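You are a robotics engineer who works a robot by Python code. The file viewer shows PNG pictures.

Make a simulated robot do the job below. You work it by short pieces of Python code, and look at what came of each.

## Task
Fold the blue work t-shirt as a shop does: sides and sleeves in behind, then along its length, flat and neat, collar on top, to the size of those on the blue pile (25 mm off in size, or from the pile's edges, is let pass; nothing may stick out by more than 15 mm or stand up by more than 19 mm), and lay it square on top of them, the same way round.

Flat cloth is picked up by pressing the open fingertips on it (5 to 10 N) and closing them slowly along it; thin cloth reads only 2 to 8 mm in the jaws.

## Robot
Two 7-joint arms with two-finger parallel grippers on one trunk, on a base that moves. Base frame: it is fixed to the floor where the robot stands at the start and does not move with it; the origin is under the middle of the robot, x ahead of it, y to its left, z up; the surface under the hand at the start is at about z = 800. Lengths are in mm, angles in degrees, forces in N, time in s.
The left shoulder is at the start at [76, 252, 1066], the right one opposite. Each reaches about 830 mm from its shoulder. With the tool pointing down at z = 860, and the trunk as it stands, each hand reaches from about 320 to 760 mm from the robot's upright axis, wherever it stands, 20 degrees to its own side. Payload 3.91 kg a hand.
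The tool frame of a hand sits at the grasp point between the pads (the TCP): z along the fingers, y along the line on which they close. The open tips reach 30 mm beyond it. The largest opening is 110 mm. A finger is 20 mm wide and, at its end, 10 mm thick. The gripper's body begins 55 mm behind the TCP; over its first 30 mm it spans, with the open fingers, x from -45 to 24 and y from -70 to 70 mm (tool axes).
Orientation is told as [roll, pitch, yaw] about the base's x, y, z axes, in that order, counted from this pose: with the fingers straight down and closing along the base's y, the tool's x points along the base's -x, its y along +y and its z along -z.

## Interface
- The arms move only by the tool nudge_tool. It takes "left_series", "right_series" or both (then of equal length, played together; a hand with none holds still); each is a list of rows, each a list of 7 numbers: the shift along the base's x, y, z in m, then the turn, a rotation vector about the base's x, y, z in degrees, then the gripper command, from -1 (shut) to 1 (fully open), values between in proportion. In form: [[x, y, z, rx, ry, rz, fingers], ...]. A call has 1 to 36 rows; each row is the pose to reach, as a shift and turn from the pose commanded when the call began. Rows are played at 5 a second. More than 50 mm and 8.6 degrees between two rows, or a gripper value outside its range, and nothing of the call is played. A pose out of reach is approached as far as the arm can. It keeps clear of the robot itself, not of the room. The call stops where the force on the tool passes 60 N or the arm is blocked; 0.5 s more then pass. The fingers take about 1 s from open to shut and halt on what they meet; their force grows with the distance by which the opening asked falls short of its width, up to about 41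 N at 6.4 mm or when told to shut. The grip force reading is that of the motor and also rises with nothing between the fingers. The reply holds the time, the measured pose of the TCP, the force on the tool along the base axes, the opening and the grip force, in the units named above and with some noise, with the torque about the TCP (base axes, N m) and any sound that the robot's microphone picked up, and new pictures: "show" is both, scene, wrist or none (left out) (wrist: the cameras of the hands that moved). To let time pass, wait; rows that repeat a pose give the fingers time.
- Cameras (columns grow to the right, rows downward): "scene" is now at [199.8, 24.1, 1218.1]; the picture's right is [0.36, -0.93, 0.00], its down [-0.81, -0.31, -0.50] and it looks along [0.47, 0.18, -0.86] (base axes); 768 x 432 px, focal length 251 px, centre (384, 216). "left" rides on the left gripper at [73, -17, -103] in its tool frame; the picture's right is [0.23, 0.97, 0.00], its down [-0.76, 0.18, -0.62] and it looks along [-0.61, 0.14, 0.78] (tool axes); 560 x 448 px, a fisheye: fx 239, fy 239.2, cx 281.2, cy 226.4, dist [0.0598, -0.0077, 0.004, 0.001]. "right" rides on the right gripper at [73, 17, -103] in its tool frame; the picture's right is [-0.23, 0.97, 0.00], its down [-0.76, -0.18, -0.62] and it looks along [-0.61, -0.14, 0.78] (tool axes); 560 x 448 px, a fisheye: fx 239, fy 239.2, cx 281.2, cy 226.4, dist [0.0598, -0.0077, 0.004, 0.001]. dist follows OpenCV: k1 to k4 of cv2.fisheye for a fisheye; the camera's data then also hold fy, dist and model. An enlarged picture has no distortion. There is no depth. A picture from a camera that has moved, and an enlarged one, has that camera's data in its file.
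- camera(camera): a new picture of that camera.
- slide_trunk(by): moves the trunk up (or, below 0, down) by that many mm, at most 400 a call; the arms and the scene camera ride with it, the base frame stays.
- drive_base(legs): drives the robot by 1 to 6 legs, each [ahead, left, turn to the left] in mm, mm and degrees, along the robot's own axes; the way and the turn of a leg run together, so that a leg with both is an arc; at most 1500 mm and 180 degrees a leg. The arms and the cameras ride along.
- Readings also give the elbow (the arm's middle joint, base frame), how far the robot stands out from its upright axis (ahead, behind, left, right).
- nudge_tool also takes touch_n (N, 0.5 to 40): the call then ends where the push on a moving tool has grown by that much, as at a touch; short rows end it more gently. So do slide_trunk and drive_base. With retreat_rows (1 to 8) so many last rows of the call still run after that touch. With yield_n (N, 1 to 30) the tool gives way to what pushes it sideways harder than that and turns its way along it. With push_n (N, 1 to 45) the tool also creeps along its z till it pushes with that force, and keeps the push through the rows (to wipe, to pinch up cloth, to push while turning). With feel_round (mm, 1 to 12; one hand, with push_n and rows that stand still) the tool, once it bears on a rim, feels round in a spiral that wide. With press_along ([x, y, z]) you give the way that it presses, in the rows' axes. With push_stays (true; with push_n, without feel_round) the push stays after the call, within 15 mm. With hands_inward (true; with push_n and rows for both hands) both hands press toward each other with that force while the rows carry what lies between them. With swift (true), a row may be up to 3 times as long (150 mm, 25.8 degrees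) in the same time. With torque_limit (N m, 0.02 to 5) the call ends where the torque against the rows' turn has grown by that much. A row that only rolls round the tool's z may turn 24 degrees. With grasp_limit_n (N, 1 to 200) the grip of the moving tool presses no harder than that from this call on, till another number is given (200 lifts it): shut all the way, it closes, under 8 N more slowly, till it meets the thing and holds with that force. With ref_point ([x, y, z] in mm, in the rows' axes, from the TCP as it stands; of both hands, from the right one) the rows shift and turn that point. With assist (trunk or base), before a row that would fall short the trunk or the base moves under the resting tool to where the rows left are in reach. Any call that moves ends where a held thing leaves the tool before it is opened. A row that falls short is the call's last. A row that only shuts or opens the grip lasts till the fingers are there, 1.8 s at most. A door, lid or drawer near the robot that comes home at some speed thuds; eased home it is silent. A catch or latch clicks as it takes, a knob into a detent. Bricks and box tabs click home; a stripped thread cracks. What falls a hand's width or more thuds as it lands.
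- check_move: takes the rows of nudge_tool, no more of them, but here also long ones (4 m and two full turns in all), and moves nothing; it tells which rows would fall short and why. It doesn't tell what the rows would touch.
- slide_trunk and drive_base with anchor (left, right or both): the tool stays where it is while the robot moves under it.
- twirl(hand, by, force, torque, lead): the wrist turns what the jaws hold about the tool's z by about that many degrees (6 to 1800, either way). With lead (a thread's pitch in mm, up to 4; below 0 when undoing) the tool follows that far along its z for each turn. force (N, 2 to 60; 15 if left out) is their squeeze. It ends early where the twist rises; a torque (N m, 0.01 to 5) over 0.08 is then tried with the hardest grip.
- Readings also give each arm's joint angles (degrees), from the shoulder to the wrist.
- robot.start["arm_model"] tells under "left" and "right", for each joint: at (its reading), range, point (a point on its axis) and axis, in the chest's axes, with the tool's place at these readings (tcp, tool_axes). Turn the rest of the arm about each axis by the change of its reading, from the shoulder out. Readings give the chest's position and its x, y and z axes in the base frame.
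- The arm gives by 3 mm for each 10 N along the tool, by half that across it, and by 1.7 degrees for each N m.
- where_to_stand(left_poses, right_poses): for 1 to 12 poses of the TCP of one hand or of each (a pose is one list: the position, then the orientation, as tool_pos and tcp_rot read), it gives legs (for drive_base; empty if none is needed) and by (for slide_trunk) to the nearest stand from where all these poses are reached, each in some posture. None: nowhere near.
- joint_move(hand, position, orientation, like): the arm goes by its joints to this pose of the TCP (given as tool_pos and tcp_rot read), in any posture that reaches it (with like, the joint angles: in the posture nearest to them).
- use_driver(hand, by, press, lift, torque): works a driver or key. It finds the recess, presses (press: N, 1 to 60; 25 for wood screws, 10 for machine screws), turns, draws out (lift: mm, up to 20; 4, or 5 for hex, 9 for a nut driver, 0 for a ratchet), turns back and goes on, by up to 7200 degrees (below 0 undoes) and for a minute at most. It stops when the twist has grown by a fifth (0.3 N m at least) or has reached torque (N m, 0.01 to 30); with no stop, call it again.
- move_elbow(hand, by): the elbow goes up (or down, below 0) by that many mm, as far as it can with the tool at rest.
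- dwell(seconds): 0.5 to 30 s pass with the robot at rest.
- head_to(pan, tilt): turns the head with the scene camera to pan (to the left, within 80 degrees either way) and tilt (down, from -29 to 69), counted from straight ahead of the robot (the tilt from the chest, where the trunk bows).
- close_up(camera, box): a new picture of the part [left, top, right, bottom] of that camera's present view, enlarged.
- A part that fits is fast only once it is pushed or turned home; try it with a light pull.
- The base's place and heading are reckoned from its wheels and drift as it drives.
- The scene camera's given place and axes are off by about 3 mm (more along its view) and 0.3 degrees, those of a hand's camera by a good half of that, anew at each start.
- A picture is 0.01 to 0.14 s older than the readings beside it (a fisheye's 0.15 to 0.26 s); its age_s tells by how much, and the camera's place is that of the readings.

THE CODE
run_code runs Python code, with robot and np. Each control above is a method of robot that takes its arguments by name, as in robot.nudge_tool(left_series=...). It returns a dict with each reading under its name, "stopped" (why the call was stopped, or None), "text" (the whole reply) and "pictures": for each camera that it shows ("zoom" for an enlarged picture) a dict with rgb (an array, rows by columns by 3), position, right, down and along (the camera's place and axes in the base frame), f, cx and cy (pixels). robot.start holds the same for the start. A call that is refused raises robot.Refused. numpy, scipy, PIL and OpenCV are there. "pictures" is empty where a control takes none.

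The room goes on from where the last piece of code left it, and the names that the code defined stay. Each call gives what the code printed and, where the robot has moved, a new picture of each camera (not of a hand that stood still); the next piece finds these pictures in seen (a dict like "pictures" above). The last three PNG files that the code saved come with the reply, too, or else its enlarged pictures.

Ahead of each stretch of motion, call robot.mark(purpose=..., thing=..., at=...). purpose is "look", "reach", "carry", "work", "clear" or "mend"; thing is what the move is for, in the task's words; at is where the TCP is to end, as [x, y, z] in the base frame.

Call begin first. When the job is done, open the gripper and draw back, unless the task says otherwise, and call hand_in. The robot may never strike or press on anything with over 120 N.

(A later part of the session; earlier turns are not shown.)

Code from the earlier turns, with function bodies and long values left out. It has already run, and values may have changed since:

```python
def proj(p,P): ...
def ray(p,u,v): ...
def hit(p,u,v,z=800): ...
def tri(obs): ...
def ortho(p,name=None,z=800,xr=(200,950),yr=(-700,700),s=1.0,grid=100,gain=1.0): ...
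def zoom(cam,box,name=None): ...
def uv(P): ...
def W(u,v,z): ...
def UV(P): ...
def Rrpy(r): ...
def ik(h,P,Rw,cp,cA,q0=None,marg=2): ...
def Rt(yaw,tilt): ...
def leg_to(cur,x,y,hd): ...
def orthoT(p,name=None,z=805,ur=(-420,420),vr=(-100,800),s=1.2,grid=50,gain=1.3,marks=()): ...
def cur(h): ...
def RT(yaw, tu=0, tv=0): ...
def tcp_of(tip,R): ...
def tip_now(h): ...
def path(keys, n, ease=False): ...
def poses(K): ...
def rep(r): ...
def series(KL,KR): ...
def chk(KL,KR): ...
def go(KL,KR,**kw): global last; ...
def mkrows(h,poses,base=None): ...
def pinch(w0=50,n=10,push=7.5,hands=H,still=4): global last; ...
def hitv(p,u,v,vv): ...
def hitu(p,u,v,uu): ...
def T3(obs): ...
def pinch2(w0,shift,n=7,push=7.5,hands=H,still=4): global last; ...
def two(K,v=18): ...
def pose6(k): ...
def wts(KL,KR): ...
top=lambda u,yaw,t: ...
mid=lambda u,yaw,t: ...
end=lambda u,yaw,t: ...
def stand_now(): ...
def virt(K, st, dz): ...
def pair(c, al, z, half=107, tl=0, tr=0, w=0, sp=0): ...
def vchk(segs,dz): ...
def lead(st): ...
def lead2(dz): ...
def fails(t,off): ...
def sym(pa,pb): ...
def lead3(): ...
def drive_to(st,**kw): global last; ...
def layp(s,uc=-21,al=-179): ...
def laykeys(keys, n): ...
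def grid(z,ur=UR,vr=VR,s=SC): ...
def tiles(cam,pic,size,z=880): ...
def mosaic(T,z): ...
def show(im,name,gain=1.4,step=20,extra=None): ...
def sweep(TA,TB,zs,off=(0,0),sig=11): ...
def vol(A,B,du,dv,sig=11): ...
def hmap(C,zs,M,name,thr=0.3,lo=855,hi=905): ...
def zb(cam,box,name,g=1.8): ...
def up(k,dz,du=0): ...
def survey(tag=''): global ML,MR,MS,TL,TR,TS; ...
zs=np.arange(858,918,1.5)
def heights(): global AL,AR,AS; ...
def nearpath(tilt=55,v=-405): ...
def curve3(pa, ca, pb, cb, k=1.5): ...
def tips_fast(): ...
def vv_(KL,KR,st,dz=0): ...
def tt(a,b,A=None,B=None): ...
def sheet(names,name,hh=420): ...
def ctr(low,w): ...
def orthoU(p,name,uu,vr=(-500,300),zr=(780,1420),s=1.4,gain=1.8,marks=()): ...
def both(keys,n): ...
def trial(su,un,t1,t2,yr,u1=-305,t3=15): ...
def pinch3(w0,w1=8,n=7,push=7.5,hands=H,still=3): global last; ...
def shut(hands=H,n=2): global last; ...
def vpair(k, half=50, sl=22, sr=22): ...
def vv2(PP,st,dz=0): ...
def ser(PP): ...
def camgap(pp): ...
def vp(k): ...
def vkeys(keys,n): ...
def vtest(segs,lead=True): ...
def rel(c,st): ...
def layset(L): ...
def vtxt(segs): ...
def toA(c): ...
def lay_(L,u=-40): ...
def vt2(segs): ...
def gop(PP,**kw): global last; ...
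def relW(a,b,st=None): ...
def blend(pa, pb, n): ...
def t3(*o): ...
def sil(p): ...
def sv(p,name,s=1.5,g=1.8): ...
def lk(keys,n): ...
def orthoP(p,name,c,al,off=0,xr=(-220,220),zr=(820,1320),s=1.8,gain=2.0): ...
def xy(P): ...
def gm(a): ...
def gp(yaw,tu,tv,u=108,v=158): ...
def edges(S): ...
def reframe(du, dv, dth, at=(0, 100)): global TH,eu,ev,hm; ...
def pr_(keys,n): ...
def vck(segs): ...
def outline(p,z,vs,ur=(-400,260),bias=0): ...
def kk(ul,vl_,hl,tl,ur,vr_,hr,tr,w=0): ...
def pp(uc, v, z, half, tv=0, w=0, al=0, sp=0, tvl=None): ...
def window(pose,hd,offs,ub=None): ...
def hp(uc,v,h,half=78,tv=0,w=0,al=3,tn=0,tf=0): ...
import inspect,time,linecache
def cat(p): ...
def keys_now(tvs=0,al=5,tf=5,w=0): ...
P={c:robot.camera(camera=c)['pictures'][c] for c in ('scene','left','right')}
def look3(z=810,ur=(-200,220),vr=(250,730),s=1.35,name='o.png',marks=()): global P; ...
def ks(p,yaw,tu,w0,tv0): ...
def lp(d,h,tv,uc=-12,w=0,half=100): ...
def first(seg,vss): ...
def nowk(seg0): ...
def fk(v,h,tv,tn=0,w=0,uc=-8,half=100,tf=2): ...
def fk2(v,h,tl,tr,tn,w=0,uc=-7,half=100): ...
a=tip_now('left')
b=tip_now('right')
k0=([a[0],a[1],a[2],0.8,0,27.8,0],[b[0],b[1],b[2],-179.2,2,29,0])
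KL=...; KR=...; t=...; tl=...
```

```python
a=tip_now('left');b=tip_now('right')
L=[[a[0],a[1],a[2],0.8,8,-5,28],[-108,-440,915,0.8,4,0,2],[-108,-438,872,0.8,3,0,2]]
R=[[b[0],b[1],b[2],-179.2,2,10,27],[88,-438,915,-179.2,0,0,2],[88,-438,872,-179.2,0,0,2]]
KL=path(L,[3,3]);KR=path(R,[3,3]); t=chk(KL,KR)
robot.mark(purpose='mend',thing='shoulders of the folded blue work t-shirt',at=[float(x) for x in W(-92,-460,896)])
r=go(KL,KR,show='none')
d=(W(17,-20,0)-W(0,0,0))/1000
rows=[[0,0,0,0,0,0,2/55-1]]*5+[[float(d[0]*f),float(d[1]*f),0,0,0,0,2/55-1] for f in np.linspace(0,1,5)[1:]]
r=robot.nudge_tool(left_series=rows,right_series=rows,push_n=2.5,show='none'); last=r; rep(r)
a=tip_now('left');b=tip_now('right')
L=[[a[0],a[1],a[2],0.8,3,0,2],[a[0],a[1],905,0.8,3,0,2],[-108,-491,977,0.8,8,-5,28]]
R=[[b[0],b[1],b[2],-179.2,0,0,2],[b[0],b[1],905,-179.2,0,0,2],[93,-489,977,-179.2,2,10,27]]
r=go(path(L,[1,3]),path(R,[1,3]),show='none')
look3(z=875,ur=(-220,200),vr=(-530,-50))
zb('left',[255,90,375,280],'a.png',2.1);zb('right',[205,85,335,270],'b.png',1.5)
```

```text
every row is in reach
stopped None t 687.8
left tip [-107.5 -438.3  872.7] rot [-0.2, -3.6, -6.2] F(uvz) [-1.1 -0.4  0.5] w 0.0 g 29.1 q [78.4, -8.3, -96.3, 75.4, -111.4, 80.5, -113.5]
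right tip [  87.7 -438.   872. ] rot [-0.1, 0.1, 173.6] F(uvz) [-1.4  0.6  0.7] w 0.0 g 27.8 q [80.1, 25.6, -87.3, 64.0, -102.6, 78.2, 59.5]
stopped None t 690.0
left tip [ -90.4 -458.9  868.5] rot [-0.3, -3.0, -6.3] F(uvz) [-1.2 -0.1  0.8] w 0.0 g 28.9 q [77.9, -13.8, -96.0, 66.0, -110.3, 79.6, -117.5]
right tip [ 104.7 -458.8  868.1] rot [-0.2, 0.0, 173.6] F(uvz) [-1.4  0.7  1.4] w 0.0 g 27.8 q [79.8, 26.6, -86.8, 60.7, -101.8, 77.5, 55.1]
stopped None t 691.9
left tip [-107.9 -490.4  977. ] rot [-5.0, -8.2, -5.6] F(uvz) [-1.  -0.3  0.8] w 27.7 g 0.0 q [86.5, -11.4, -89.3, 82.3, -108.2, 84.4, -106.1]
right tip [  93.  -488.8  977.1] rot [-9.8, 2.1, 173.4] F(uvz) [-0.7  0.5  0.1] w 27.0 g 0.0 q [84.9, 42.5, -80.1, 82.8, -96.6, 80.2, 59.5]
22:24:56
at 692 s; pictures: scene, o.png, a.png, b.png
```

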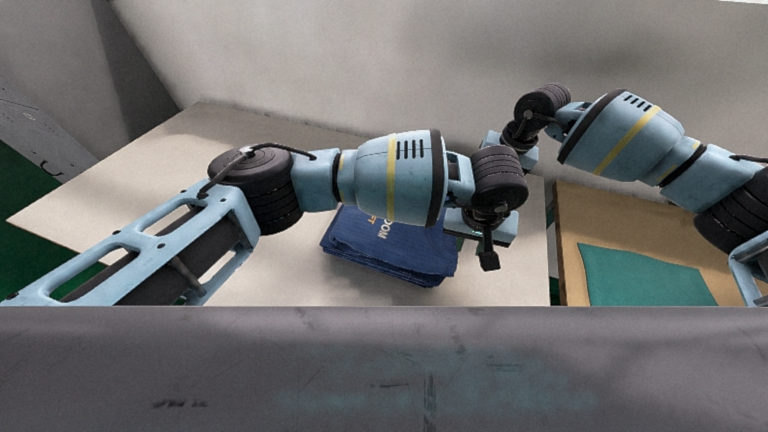

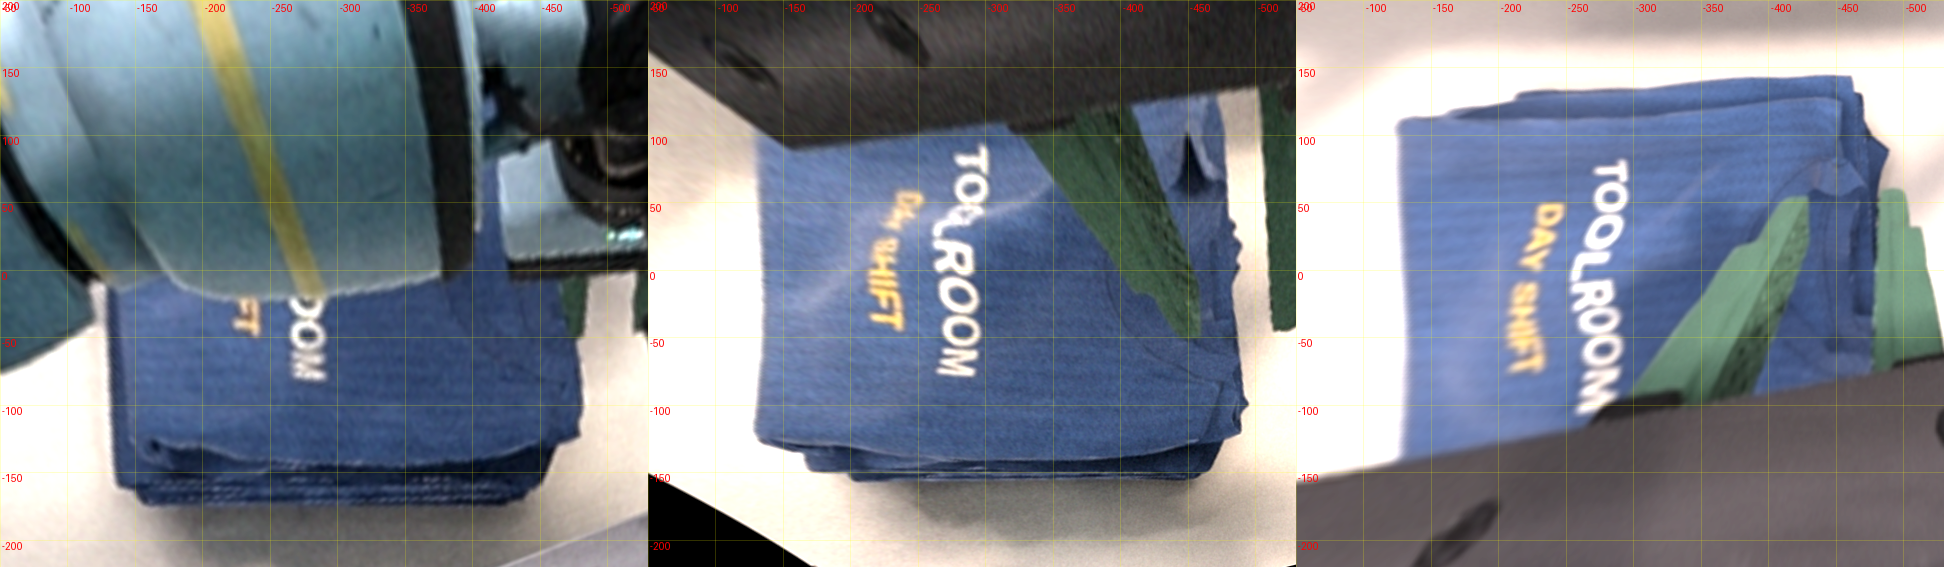

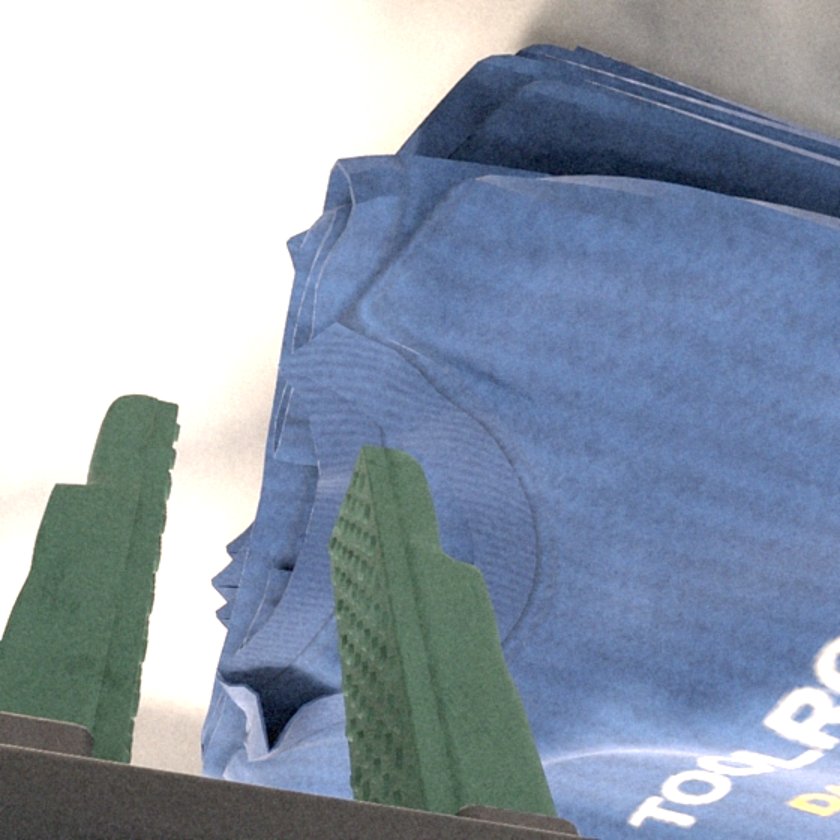

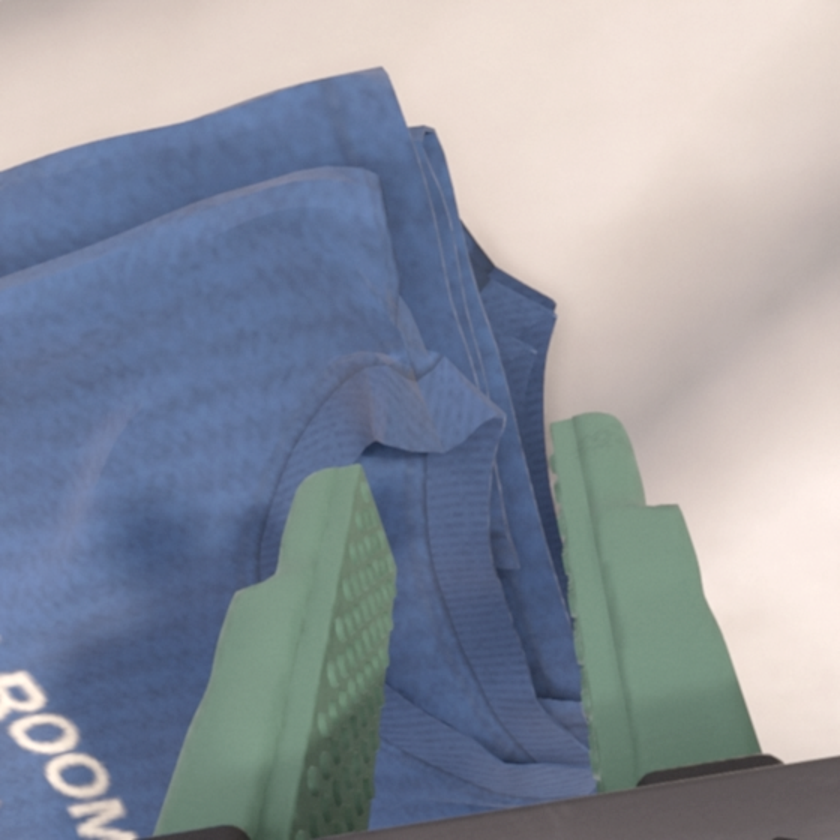

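```python
a=tip_now('left');b=tip_now('right')
L=[[a[0],a[1],a[2],0.8,8,-5,28],[-98,-454,910,0.8,4,-2,3],[-98,-452,868,0.8,3,-3,3]]
R=[[b[0],b[1],b[2],-179.2,2,10,27],[88,-446,910,-179.2,0,0,3],[88,-445,869,-179.2,0,0,3]]
KL=path(L,[3,2]);KR=path(R,[3,2])
L2=[L[-1],[-92,-475,867,0.8,4,-5,3],[-92,-475,905,0.8,4,-5,3],[-92,-440,960,0.8,2,0,36]]
R2=[R[-1],[97,-466,868,-179.2,0,0,3],[97,-466,905,-179.2,0,0,3],[72,-438,960,-179.2,2,0,36]]
KL=np.vstack([KL,path(L2,[4,1,3])]);KR=np.vstack([KR,path(R2,[4,1,3])]); t=chk(KL,KR)
robot.mark(purpose='mend',thing='shoulders of the folded blue work t-shirt',at=[float(x) for x in W(-92,-475,897)])
r=go(KL,KR,show='none')
look3(z=875,ur=(-220,200),vr=(-530,-50),name='o1.png')
robot.mark(purpose='mend',thing='fold of the folded blue work t-shirt',at=[float(x) for x in W(-92,-170,990)])
s=stand_now(); drive_to([-505,s[1]+270,s[2]])
look3(z=870,ur=(-220,200),vr=(-530,-50))
```

```text
every row is in reach
stopped None t 695.1
left tip [ -91.6 -439.7  960. ] rot [-0.2, -2.0, -6.4] F(uvz) [-1.  -0.3  0.8] w 36.0 g 0.1 q [86.6, -9.4, -89.9, 75.3, -103.3, 88.0, -115.4]
right tip [  72.1 -438.5  960.2] rot [0.2, 1.9, 173.7] F(uvz) [-1.   0.1  0.2] w 36.1 g 0.1 q [86.5, 30.7, -84.3, 77.9, -101.6, 87.0, 67.2]
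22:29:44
leg [ 94.6 252.9   0. ]
stopped None t 698.0
left tip [ -93.1 -168.9  959.8] rot [-0.2, -2.0, -6.2] F(uvz) [-1.2 -0.4  0.7] w 36.0 g 0.0 q [86.5, -9.5, -90.0, 75.3, -103.3, 88.0, -115.4]
right tip [  70.7 -166.6  960.1] rot [0.1, 1.9, 173.9] F(uvz) [-0.8  0.5  0.4] w 36.1 g 0.1 q [86.5, 30.7, -84.3, 77.8, -101.6, 87.0, 67.1]
stand [-503.8 -176.7   21.2]
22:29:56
at 698 s; pictures: scene, right, left, o1.png, o.png
```

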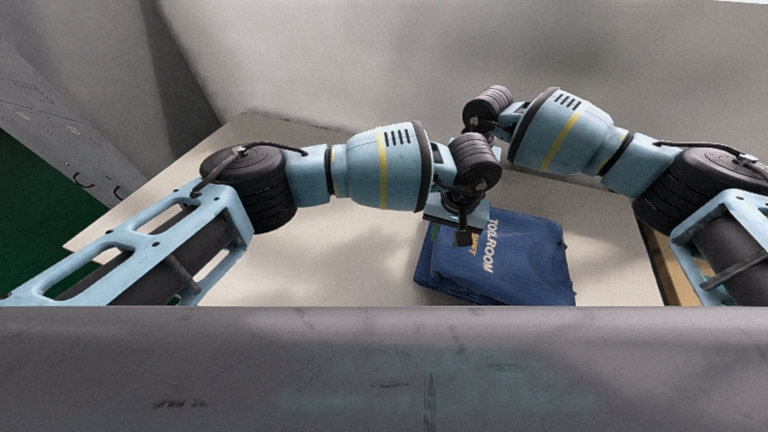

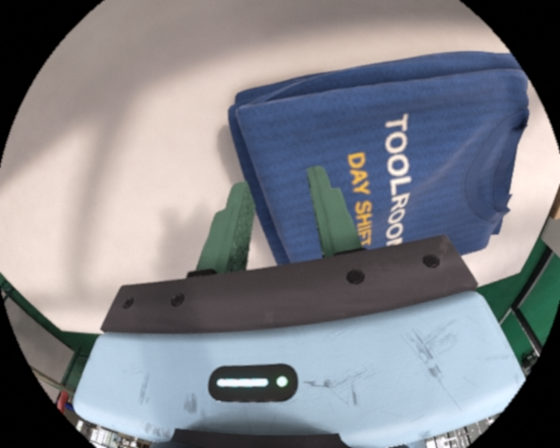

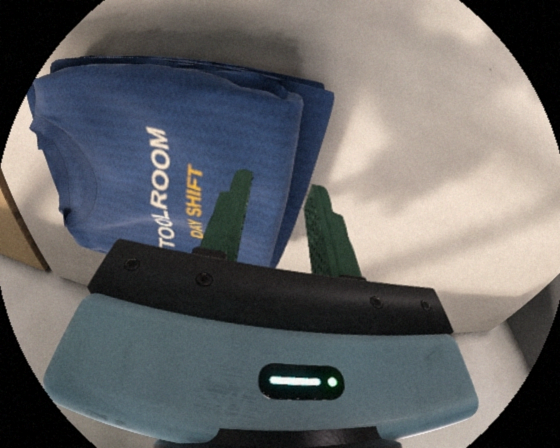

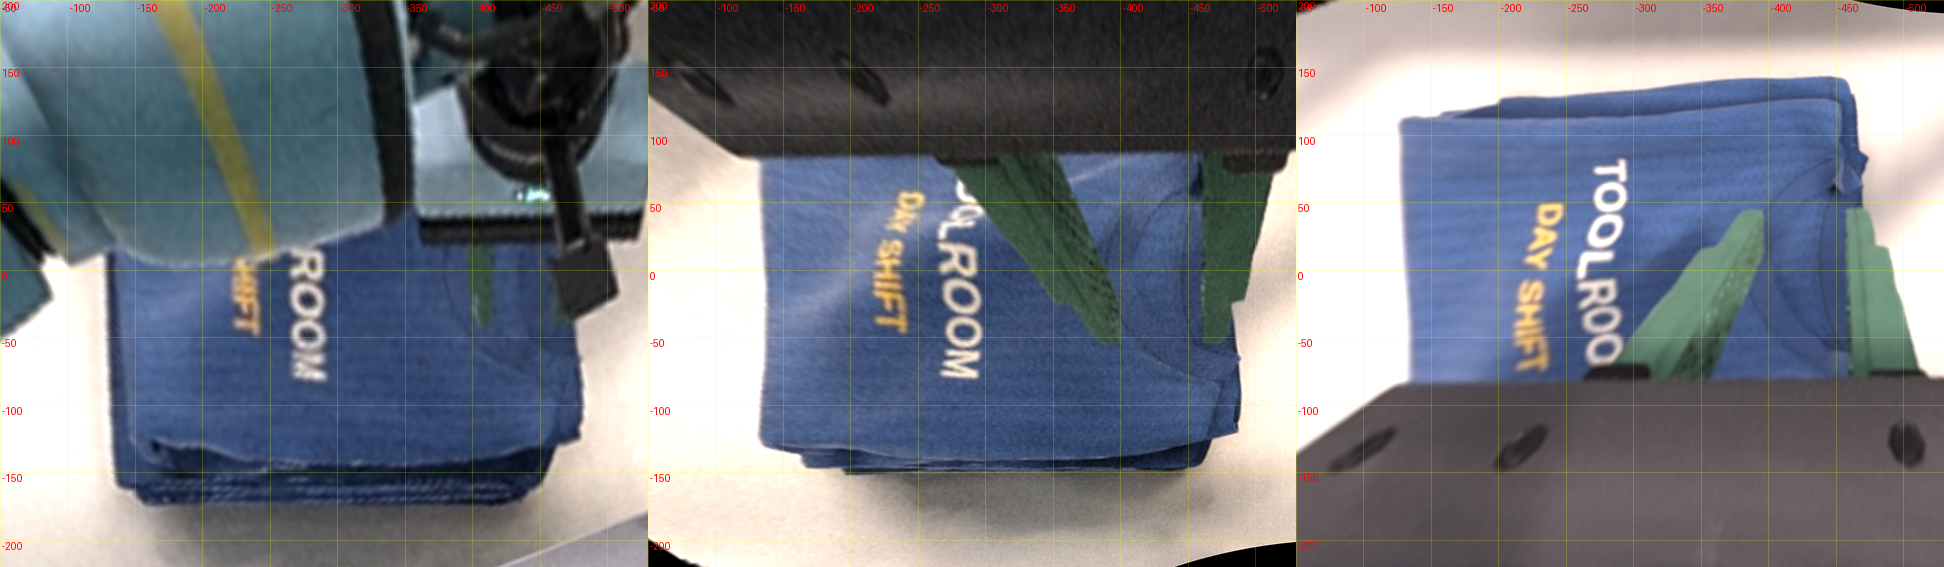

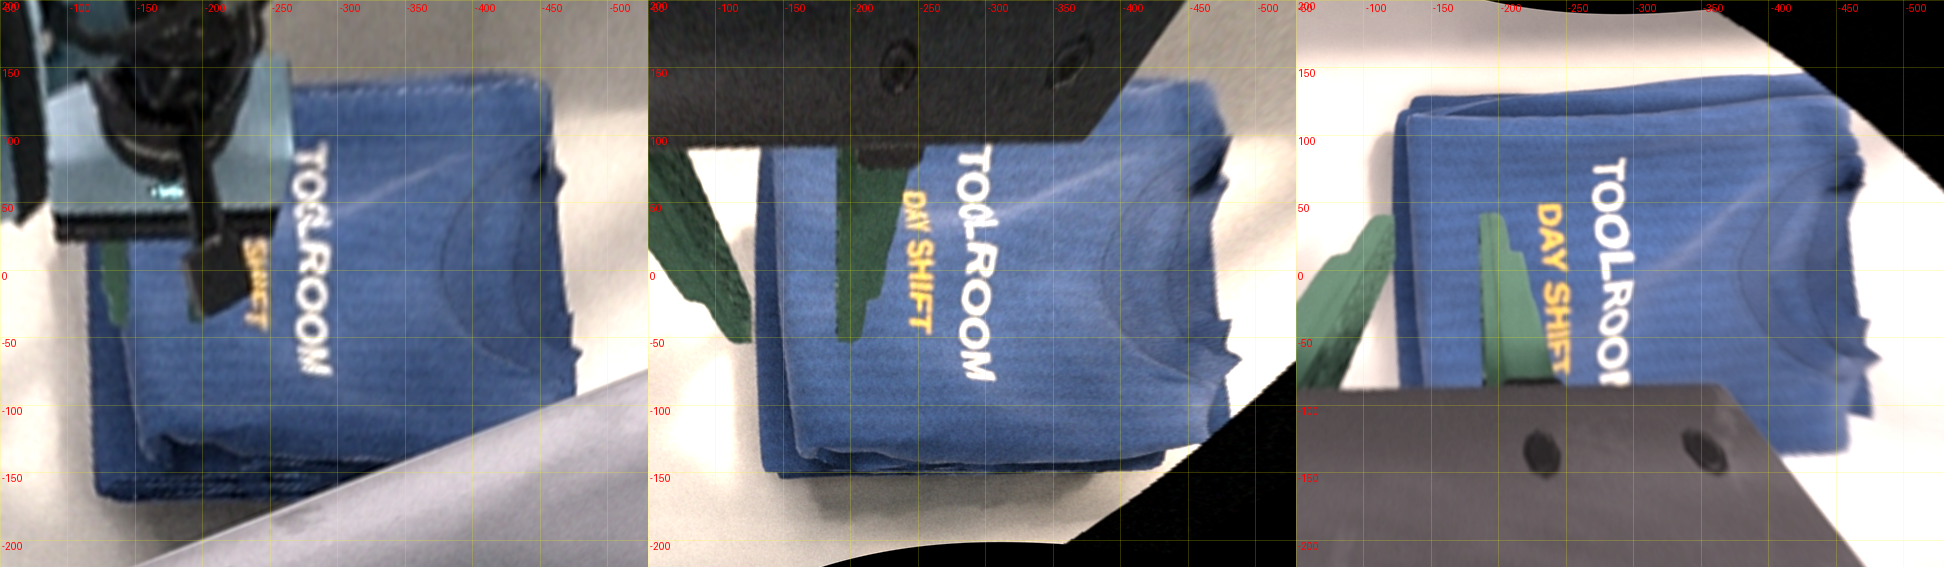

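```python
a=tip_now('left');b=tip_now('right')
L=[[a[0],a[1],a[2],0.8,2,0,36],[-97,-157,905,2,0,0,35],[-97,-157,866,2,0,-6,35]]
R=[[b[0],b[1],b[2],-179.2,2,0,36],[66,-425,915,-179.2,0,0,3],[66,-430,871,-179.2,0,0,3],[68,-490,866,-179.2,0,0,3],[72,-495,930,-179.2,0,0,20]]
KL=path(L,[9,6]);KR=path(R,[6,2,5,2]); t=chk(KL,KR)
robot.mark(purpose='mend',thing='fold of the folded blue work t-shirt',at=[float(x) for x in W(-97,-160,892)])
r=go(KL,KR,show='none')
d=(W(0,-11,0)-W(0,0,0))/1000
rows=[[0,0,0,0,0,0,35/55-1]]*3+[[float(d[0]*f),float(d[1]*f),0,0,0,0,float((35-25*f)/55-1)] for f in np.linspace(0,1,5)[1:]]
r=robot.nudge_tool(left_series=rows,push_n=6,show='none'); last=r; rep(r)
a=tip_now('left')
L=[[a[0],a[1],a[2],2,0,-6,0],[a[0],a[1],a[2],2,0,-6,0],[a[0],a[1]+2,a[2]+6,2,0,-12,0],[a[0]-2,a[1]+21,a[2]+7,2,0,-22,0]]
b=tip_now('right'); R0=[b[0],b[1],b[2],-179.2,0,0,20]; R1=[95,-440,985,-179.2,0,0,30]
r=go(path(L,[2,2,3]),path([R0,R1],[7]),show='none',grasp_limit_n=200)
e=L[-1]
L=[e,[e[0],e[1]+6,e[2]+5,2,0,-22,20],[e[0],e[1]+24,e[2]+16,2,0,-16,22],[-110,-135,975,1,0,0,30]]
r=go(path(L,[2,2,3]),path([R1,R1],[7]),show='none')
look3(z=872,ur=(-220,200),vr=(-530,-50))
zb('left',[60,60,360,280],'a.png',2.0);zb('right',[150,50,370,270],'b.png',1.5)
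```

```text
every row is in reach
stopped None t 701.5
left tip [ -96.9 -156.5  866.8] rot [-6.2, 0.2, -5.4] F(uvz) [-0.6 -0.9  3.6] w 36.1 g 0.1 q [77.3, -5.9, -93.8, 71.3, -105.9, 76.9, -120.7]
right tip [  72.  -494.2  929.9] rot [0.1, -0.1, 173.8] F(uvz) [-0.7  0.5  0.1] w 19.8 g 0.0 q [77.8, 72.6, -82.2, 89.2, -95.9, 78.4, 37.0]
stopped None t 703.3
left tip [ -96.3 -165.8  866. ] rot [-6.3, 0.3, -5.3] F(uvz) [-1.7  2.4  6.5] w 9.8 g 1.8 q [77.0, -7.5, -93.8, 69.7, -106.0, 76.8, -120.7]
right tip [  71.3 -493.9  930.2] rot [0.1, -0.2, 173.8] F(uvz) [-0.8  0.4  0.3] w 19.8 g 0.0 q [77.7, 72.7, -82.1, 89.3, -95.9, 78.5, 37.1]
stopped None t 705.3
left tip [ -98.3 -146.9  871.8] rot [-21.6, 0.7, -5.0] F(uvz) [-1.2 -1.   0.7] w 3.6 g 16.8 q [72.9, 3.9, -87.7, 77.6, -101.0, 68.1, -128.0]
right tip [  95.7 -440.1  985.1] rot [-0.1, 0.4, 173.3] F(uvz) [-0.7  0.4  0. ] w 28.9 g 0.0 q [83.8, 65.7, -79.0, 87.4, -96.0, 87.3, 41.9]
stopped None t 707.3
left tip [-110.5 -134.4  974.5] rot [0.1, 0.1, -6.2] F(uvz) [-1.  -0.1  0.4] w 30.7 g 0.0 q [88.9, -3.4, -90.0, 82.7, -99.3, 89.6, -114.1]
right tip [  94.9 -439.7  984.6] rot [0.1, -0.1, 173.8] F(uvz) [-0.8  0.6  0.5] w 28.9 g 0.1 q [83.8, 65.5, -79.0, 87.1, -95.8, 87.7, 41.3]
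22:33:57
at 707 s; pictures: scene, right, left, o.png, a.png, b.png
```

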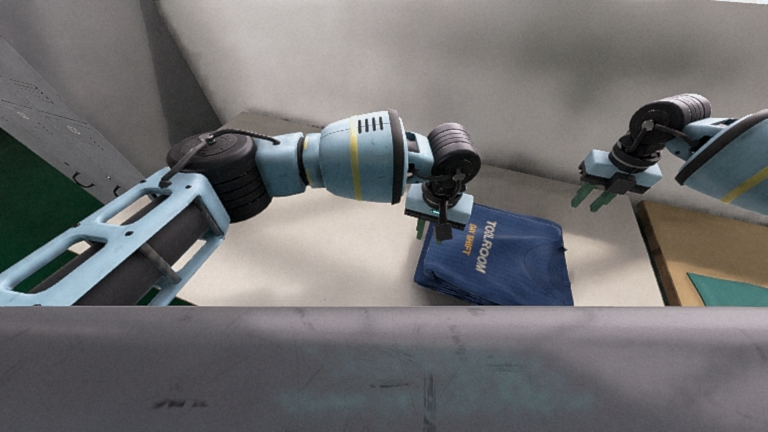

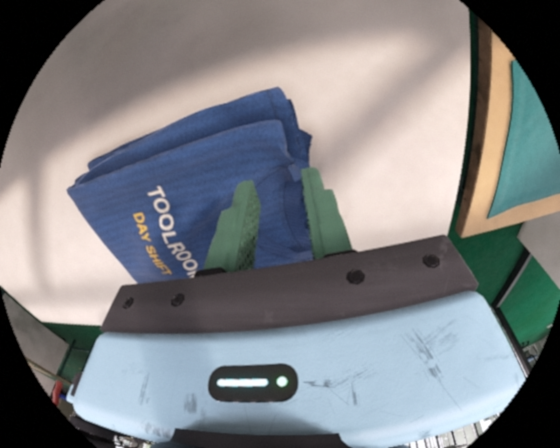

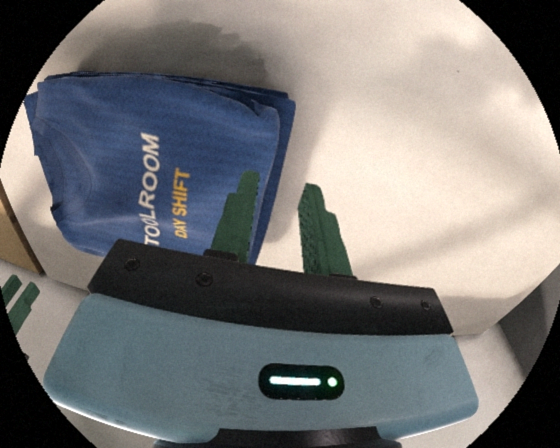

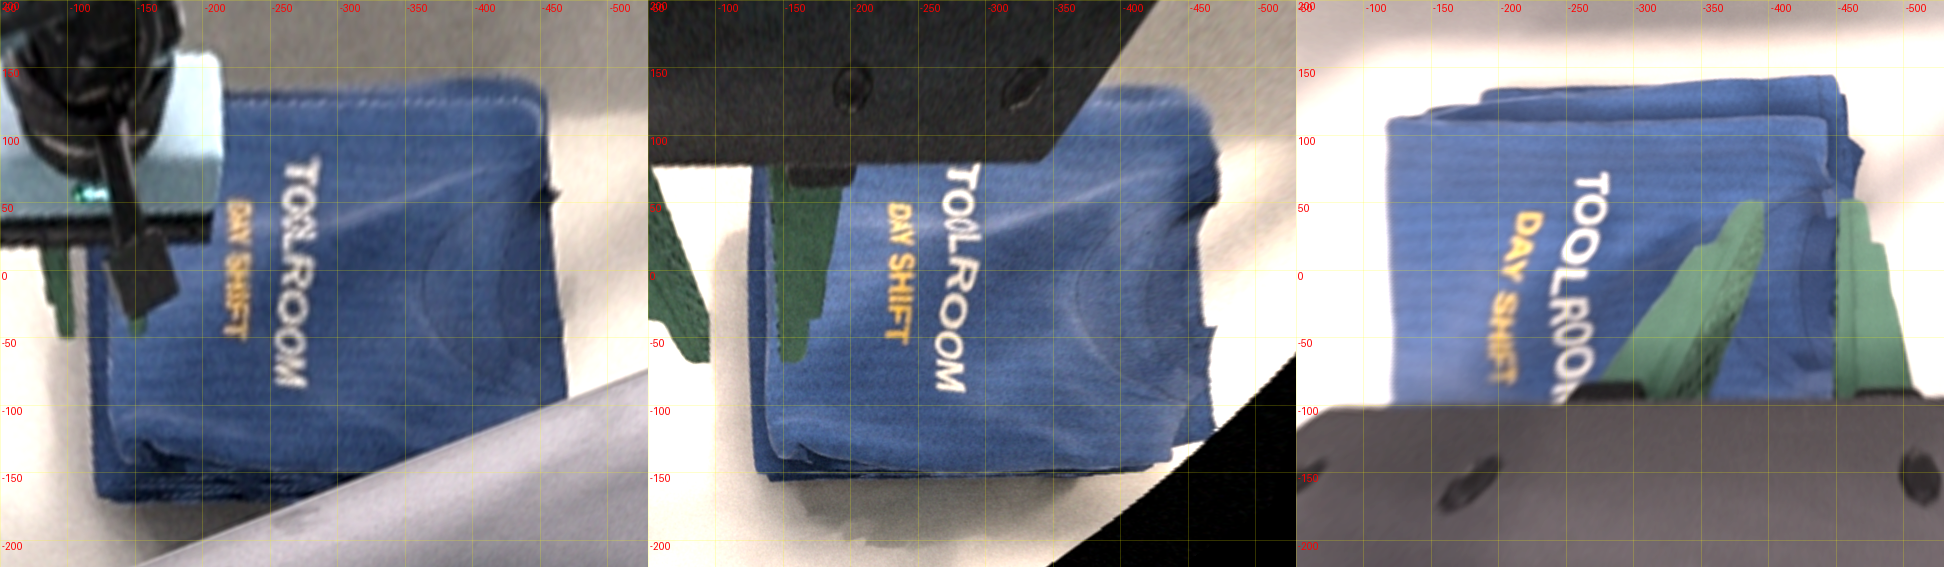

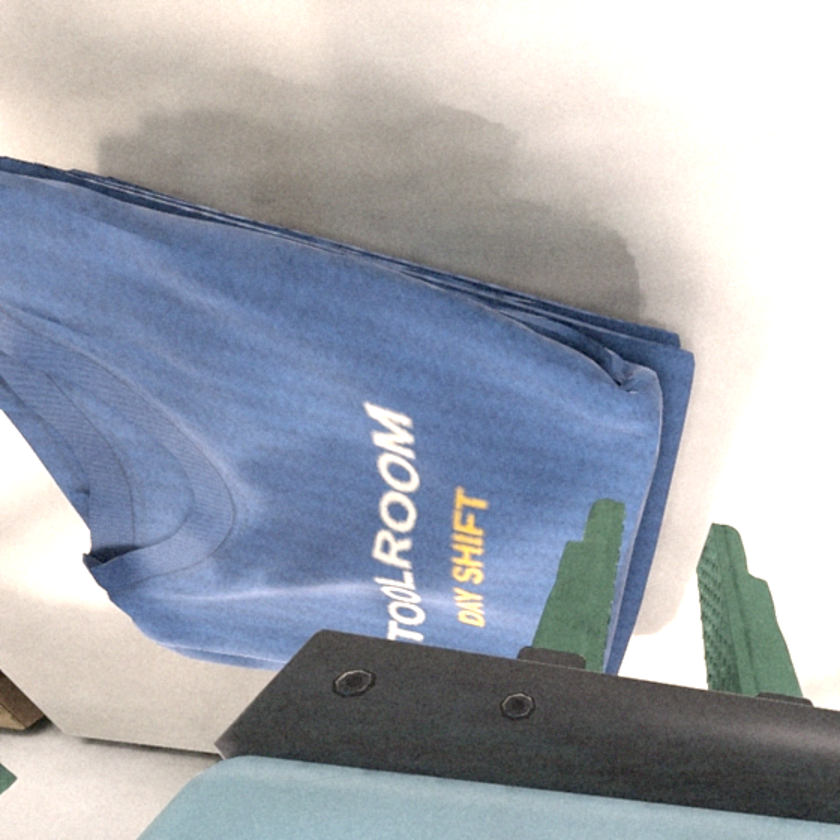

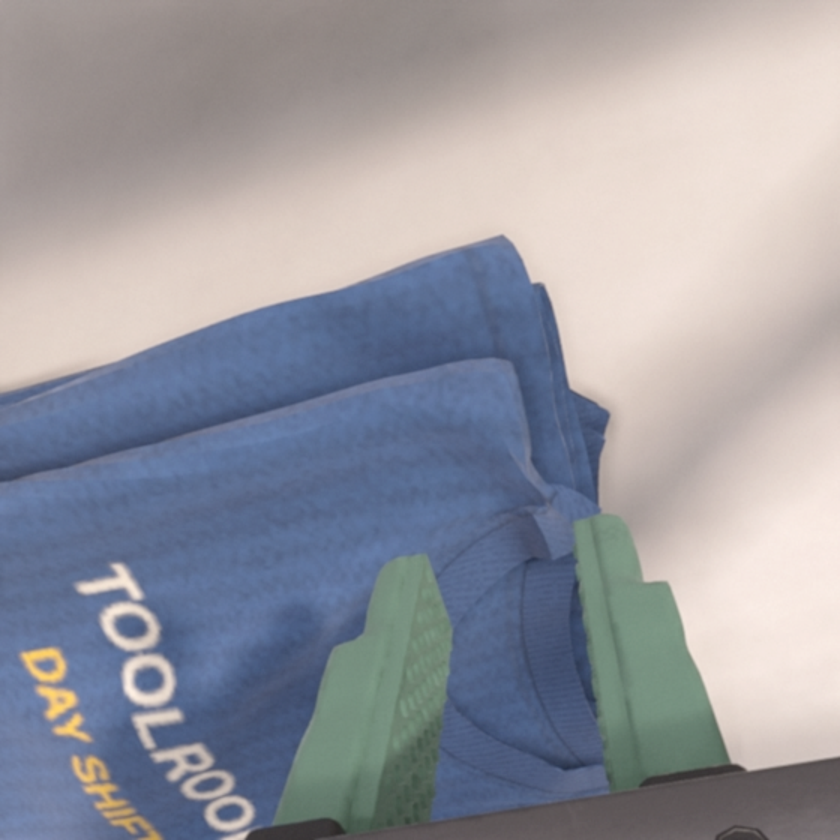

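```python
def left_s():
    g=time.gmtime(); return 22*3600+45*60-(g.tm_hour*3600+g.tm_min*60+g.tm_sec)
print(left_s())
def rgo(keys,n):
    a=tip_now('left'); L0=[a[0],a[1],a[2],1,0,0,30]; KR=path(keys,n)
    return go(np.array([L0]*len(KR),float),KR,show='none')
def stroke(u,v,du,dv,nn):
    global last
    b=tip_now('right')
    rgo([[b[0],b[1],b[2],-179.2,0,0,10],[u,v,908,-179.2,0,0,3],[u,v,869,-179.2,0,0,3]],[nn,2])
    d=(W(du,dv,0)-W(0,0,0))/1000
    rows=[[0,0,0,0,0,0,2/55-1]]*3+[[float(d[0]*f),float(d[1]*f),0,0,0,0,2/55-1] for f in np.linspace(0,1,5)[1:]]
    r=robot.nudge_tool(right_series=rows,push_n=2.5,show='none'); last=r; rep(r)
    b=tip_now('right'); rgo([[b[0],b[1],b[2],-179.2,0,0,3],[b[0],b[1],910,-179.2,0,0,3]],[1])
robot.mark(purpose='mend',thing='shoulders of the folded blue work t-shirt',at=[float(x) for x in W(108,-440,897)])
if left_s()>420: stroke(-108,-424,14,-20,5)
if left_s()>240: stroke(88,-424,24,-16,5)
robot.mark(purpose='clear',thing='folded blue work t-shirt',at=[float(x) for x in W(95,-440,1030)])
if left_s()>100:
    a=tip_now('left');b=tip_now('right')
    r=go(path([[a[0],a[1],a[2],1,0,0,30],[-130,-110,1020,1,0,0,100]],[5]),path([[b[0],b[1],b[2],-179.2,0,0,3],[95,-440,1000,-179.2,0,0,100]],[5]),show='none')
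    look3(z=875,ur=(-220,200),vr=(-530,-50))
print(left_s())
```

```text
78739
stopped None t 709.7
left tip [-110.7 -134.8  974.4] rot [0.1, 0.1, -6.2] F(uvz) [-1.1 -0.4  0.3] w 30.7 g 0.1 q [88.7, -3.4, -90.0, 82.6, -99.3, 89.4, -114.2]
right tip [-108.2 -424.6  869. ] rot [0.1, -0.1, 173.8] F(uvz) [-0.8  0.2  0.5] w 3.8 g 0.0 q [67.7, 79.9, -91.2, 126.3, -113.7, 68.9, 71.2]
stopped None t 713.0
left tip [-110.7 -134.5  974.4] rot [0.1, 0.1, -6.2] F(uvz) [-1.  -0.5  0.7] w 30.7 g 0.1 q [88.7, -3.4, -90.0, 82.6, -99.3, 89.4, -114.2]
right tip [ -93.6 -444.5  865.6] rot [0.0, -0.1, 173.8] F(uvz) [-1.1  1.7  1.6] w 0.0 g 25.0 q [67.3, 81.6, -90.6, 122.9, -111.7, 66.9, 66.0]
stopped None t 714.0
left tip [-110.5 -134.6  974.2] rot [-0.4, 0.0, -6.2] F(uvz) [-1.2 -0.3  0.4] w 30.7 g 0.1 q [88.6, -3.0, -89.9, 83.0, -99.4, 89.1, -114.2]
right tip [ -94.2 -444.3  909.5] rot [0.0, -0.1, 173.8] F(uvz) [-0.6  0.3  0.1] w 2.0 g 0.1 q [70.5, 84.8, -86.7, 127.1, -107.0, 72.6, 65.2]
stopped None t 715.8
left tip [-110.8 -134.5  974.7] rot [0.1, 0.1, -6.2] F(uvz) [-0.9 -0.1  0.3] w 30.7 g 0.0 q [88.7, -3.3, -90.0, 82.7, -99.3, 89.4, -114.2]
right tip [  88.5 -424.4  869.2] rot [-0.1, -0.2, 173.4] F(uvz) [-0.4  0.6  1. ] w 2.0 g 0.0 q [73.8, 60.3, -84.0, 81.5, -99.6, 73.5, 42.6]
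stopped None t 719.3
left tip [-111.  -134.4  974.5] rot [0.1, 0.1, -6.2] F(uvz) [-0.9 -0.3  0.5] w 30.7 g 0.1 q [88.7, -3.3, -90.0, 82.7, -99.3, 89.4, -114.2]
right tip [ 111.6 -440.2  866.8] rot [-0.2, -0.2, 173.4] F(uvz) [-1.5  1.2  1.4] w 0.0 g 32.1 q [74.0, 58.4, -83.2, 73.8, -98.1, 73.5, 36.6]
stopped None t 720.0
left tip [-110.5 -134.4  974.3] rot [0.1, 0.1, -6.2] F(uvz) [-1.  -0.3  0.5] w 30.7 g 0.0 q [88.7, -3.3, -90.0, 82.7, -99.3, 89.4, -114.2]
right tip [ 112.6 -440.9  909.1] rot [0.1, 0.5, 173.8] F(uvz) [-1.1  0.7  0.1] w 2.0 g 0.1 q [77.5, 60.9, -81.8, 78.4, -98.2, 78.1, 37.8]
stopped None t 721.6
left tip [-129.7 -109.7 1020.2] rot [-0.3, -0.2, -5.7] F(uvz) [-0.9 -0.3  0.5] w 100.4 g 0.1 q [92.3, 2.5, -86.6, 91.8, -95.6, 93.0, -110.7]
right tip [  94.  -439.3 1000.2] rot [0.0, -0.1, 173.8] F(uvz) [-0.6  0.5  0.1] w 99.8 g 0.1 q [84.5, 65.7, -77.8, 87.6, -95.5, 89.7, 41.6]
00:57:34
78446
at 722 s; pictures: scene, right, left, o.png
```

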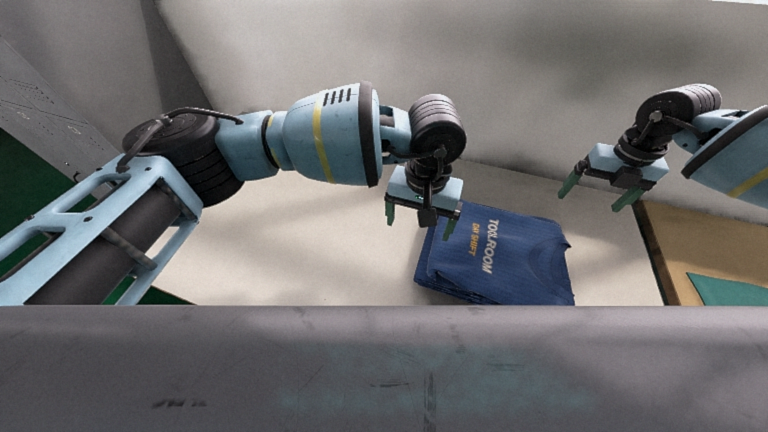

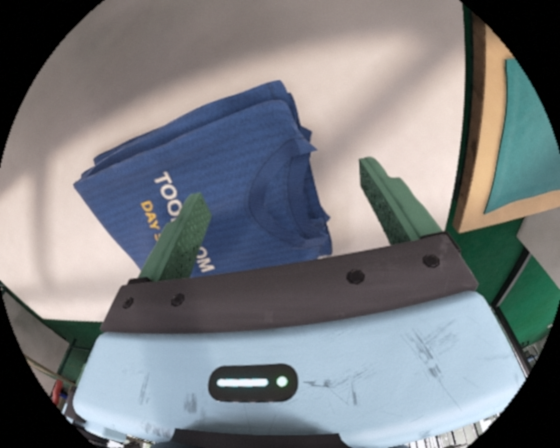

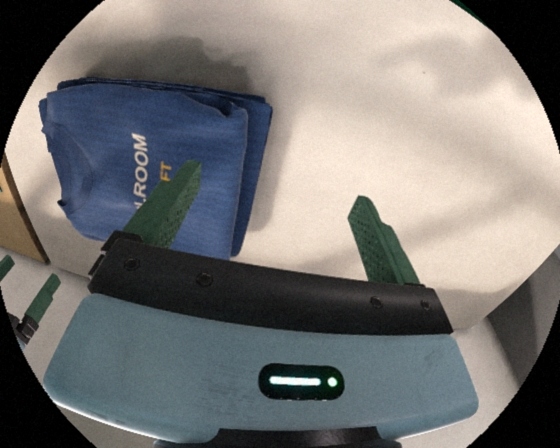

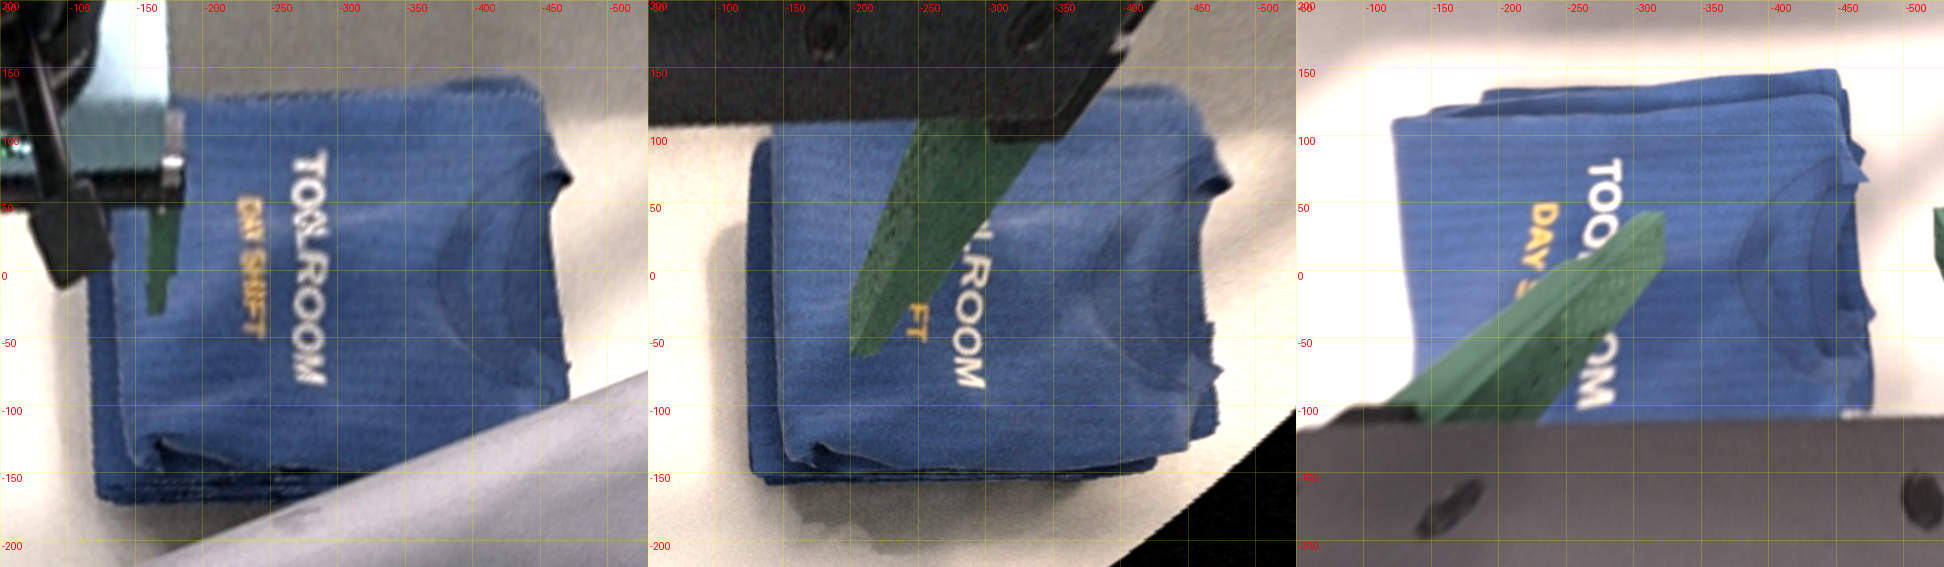

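```python
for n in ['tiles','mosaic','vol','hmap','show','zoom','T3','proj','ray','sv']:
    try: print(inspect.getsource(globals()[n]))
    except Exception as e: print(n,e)
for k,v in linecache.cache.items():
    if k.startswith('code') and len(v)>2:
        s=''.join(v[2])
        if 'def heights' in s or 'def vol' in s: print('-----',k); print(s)
print(zs)
Za=zb('left',[30,60,290,270],'a.png',2.0);Zb=zb('right',[200,65,350,275],'b.png',1.5);Zs=zb('scene',[400,190,590,310],'z.png',2.0)
```

```text
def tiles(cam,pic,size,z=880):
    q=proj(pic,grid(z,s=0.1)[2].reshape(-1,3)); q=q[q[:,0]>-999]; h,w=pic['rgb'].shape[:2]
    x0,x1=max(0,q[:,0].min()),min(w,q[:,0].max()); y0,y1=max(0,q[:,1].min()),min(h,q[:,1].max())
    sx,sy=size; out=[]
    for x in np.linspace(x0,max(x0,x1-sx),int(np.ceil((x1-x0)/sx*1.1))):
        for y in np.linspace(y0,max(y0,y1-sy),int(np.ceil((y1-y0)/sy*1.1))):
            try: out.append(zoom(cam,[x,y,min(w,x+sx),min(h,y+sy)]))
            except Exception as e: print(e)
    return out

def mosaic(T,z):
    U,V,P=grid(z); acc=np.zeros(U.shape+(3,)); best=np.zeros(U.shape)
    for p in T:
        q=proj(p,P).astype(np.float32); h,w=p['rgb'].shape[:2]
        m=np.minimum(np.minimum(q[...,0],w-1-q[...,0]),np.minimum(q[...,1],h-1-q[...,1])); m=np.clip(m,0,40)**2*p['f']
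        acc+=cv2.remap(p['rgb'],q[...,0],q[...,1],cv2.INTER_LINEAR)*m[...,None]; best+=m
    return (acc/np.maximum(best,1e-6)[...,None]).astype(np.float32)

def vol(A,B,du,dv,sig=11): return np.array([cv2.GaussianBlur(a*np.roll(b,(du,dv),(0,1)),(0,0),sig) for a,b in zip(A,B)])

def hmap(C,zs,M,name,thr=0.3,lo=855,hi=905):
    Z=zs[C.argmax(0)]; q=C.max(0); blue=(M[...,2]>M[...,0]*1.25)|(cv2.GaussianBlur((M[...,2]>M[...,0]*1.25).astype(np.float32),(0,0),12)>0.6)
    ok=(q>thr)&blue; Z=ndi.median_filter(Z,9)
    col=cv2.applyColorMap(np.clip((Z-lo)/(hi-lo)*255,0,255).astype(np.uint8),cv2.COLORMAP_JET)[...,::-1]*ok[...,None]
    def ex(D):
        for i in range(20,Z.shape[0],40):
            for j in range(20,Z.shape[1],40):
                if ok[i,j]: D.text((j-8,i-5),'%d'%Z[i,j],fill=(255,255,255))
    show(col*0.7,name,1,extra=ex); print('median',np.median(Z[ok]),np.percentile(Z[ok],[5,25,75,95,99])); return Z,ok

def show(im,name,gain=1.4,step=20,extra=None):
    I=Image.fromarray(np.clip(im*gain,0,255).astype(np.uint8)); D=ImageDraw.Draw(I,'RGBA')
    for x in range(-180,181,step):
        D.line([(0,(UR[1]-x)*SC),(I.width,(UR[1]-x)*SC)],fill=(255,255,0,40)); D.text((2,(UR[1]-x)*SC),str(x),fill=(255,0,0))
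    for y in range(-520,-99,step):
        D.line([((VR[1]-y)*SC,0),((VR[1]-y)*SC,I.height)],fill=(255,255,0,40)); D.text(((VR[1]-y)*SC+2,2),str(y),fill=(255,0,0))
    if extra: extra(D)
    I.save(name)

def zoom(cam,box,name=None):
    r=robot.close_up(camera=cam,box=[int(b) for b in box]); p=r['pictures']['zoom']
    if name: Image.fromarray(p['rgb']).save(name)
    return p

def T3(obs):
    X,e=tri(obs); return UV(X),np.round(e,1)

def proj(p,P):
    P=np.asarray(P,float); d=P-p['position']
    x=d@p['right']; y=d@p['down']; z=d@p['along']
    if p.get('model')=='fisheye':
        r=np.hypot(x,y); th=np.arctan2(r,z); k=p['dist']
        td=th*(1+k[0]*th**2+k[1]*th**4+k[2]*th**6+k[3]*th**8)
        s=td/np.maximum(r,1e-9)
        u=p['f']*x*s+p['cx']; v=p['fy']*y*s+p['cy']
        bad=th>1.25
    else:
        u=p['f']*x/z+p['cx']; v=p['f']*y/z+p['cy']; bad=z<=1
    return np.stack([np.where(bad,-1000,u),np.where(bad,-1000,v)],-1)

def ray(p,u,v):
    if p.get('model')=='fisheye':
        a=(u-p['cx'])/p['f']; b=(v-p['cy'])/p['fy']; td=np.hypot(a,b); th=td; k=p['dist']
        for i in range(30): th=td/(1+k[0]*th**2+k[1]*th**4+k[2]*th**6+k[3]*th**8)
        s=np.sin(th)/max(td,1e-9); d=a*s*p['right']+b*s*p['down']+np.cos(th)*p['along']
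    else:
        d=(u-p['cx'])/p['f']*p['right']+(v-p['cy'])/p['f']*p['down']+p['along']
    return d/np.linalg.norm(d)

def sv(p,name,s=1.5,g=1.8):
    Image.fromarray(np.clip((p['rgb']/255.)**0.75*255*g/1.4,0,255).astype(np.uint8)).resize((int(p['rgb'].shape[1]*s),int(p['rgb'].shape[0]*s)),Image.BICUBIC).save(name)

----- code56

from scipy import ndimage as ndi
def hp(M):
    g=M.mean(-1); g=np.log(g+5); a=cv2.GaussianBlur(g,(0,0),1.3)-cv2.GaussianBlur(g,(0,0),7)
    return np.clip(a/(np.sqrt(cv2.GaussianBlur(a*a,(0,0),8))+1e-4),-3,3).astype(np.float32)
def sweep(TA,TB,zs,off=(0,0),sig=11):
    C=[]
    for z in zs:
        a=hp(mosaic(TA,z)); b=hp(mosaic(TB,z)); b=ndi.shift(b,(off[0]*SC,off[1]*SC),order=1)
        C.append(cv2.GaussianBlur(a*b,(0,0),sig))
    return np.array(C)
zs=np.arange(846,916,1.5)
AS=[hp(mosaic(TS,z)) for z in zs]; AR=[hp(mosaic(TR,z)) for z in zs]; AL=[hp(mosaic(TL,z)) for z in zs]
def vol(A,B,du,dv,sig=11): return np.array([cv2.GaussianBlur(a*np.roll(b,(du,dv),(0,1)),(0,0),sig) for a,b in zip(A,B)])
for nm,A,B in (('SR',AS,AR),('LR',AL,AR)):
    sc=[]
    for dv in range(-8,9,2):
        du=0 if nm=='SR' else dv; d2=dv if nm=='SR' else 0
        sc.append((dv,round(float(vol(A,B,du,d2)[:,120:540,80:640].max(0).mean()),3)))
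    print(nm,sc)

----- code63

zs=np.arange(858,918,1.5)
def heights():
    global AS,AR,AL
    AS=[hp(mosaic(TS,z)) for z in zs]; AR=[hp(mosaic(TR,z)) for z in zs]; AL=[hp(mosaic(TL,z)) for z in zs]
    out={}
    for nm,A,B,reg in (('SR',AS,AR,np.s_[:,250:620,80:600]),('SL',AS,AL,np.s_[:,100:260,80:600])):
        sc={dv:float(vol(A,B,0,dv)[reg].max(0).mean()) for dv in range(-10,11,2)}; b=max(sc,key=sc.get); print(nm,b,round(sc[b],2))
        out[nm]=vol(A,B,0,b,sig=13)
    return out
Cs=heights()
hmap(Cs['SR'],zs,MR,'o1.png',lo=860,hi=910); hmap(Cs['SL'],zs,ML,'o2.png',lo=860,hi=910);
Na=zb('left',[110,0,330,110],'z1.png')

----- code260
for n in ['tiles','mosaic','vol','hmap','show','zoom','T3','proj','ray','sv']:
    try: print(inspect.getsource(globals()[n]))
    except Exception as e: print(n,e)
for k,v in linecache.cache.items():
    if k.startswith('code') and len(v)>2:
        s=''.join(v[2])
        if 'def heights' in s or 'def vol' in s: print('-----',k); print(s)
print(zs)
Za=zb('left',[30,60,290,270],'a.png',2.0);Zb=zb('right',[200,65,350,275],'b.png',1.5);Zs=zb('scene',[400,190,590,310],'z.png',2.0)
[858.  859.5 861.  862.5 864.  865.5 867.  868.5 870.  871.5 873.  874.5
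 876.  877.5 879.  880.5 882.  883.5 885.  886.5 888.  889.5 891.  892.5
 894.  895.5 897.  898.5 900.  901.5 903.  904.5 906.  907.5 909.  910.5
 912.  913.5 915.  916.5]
at 722 s; pictures: a.png, b.png, z.png
```

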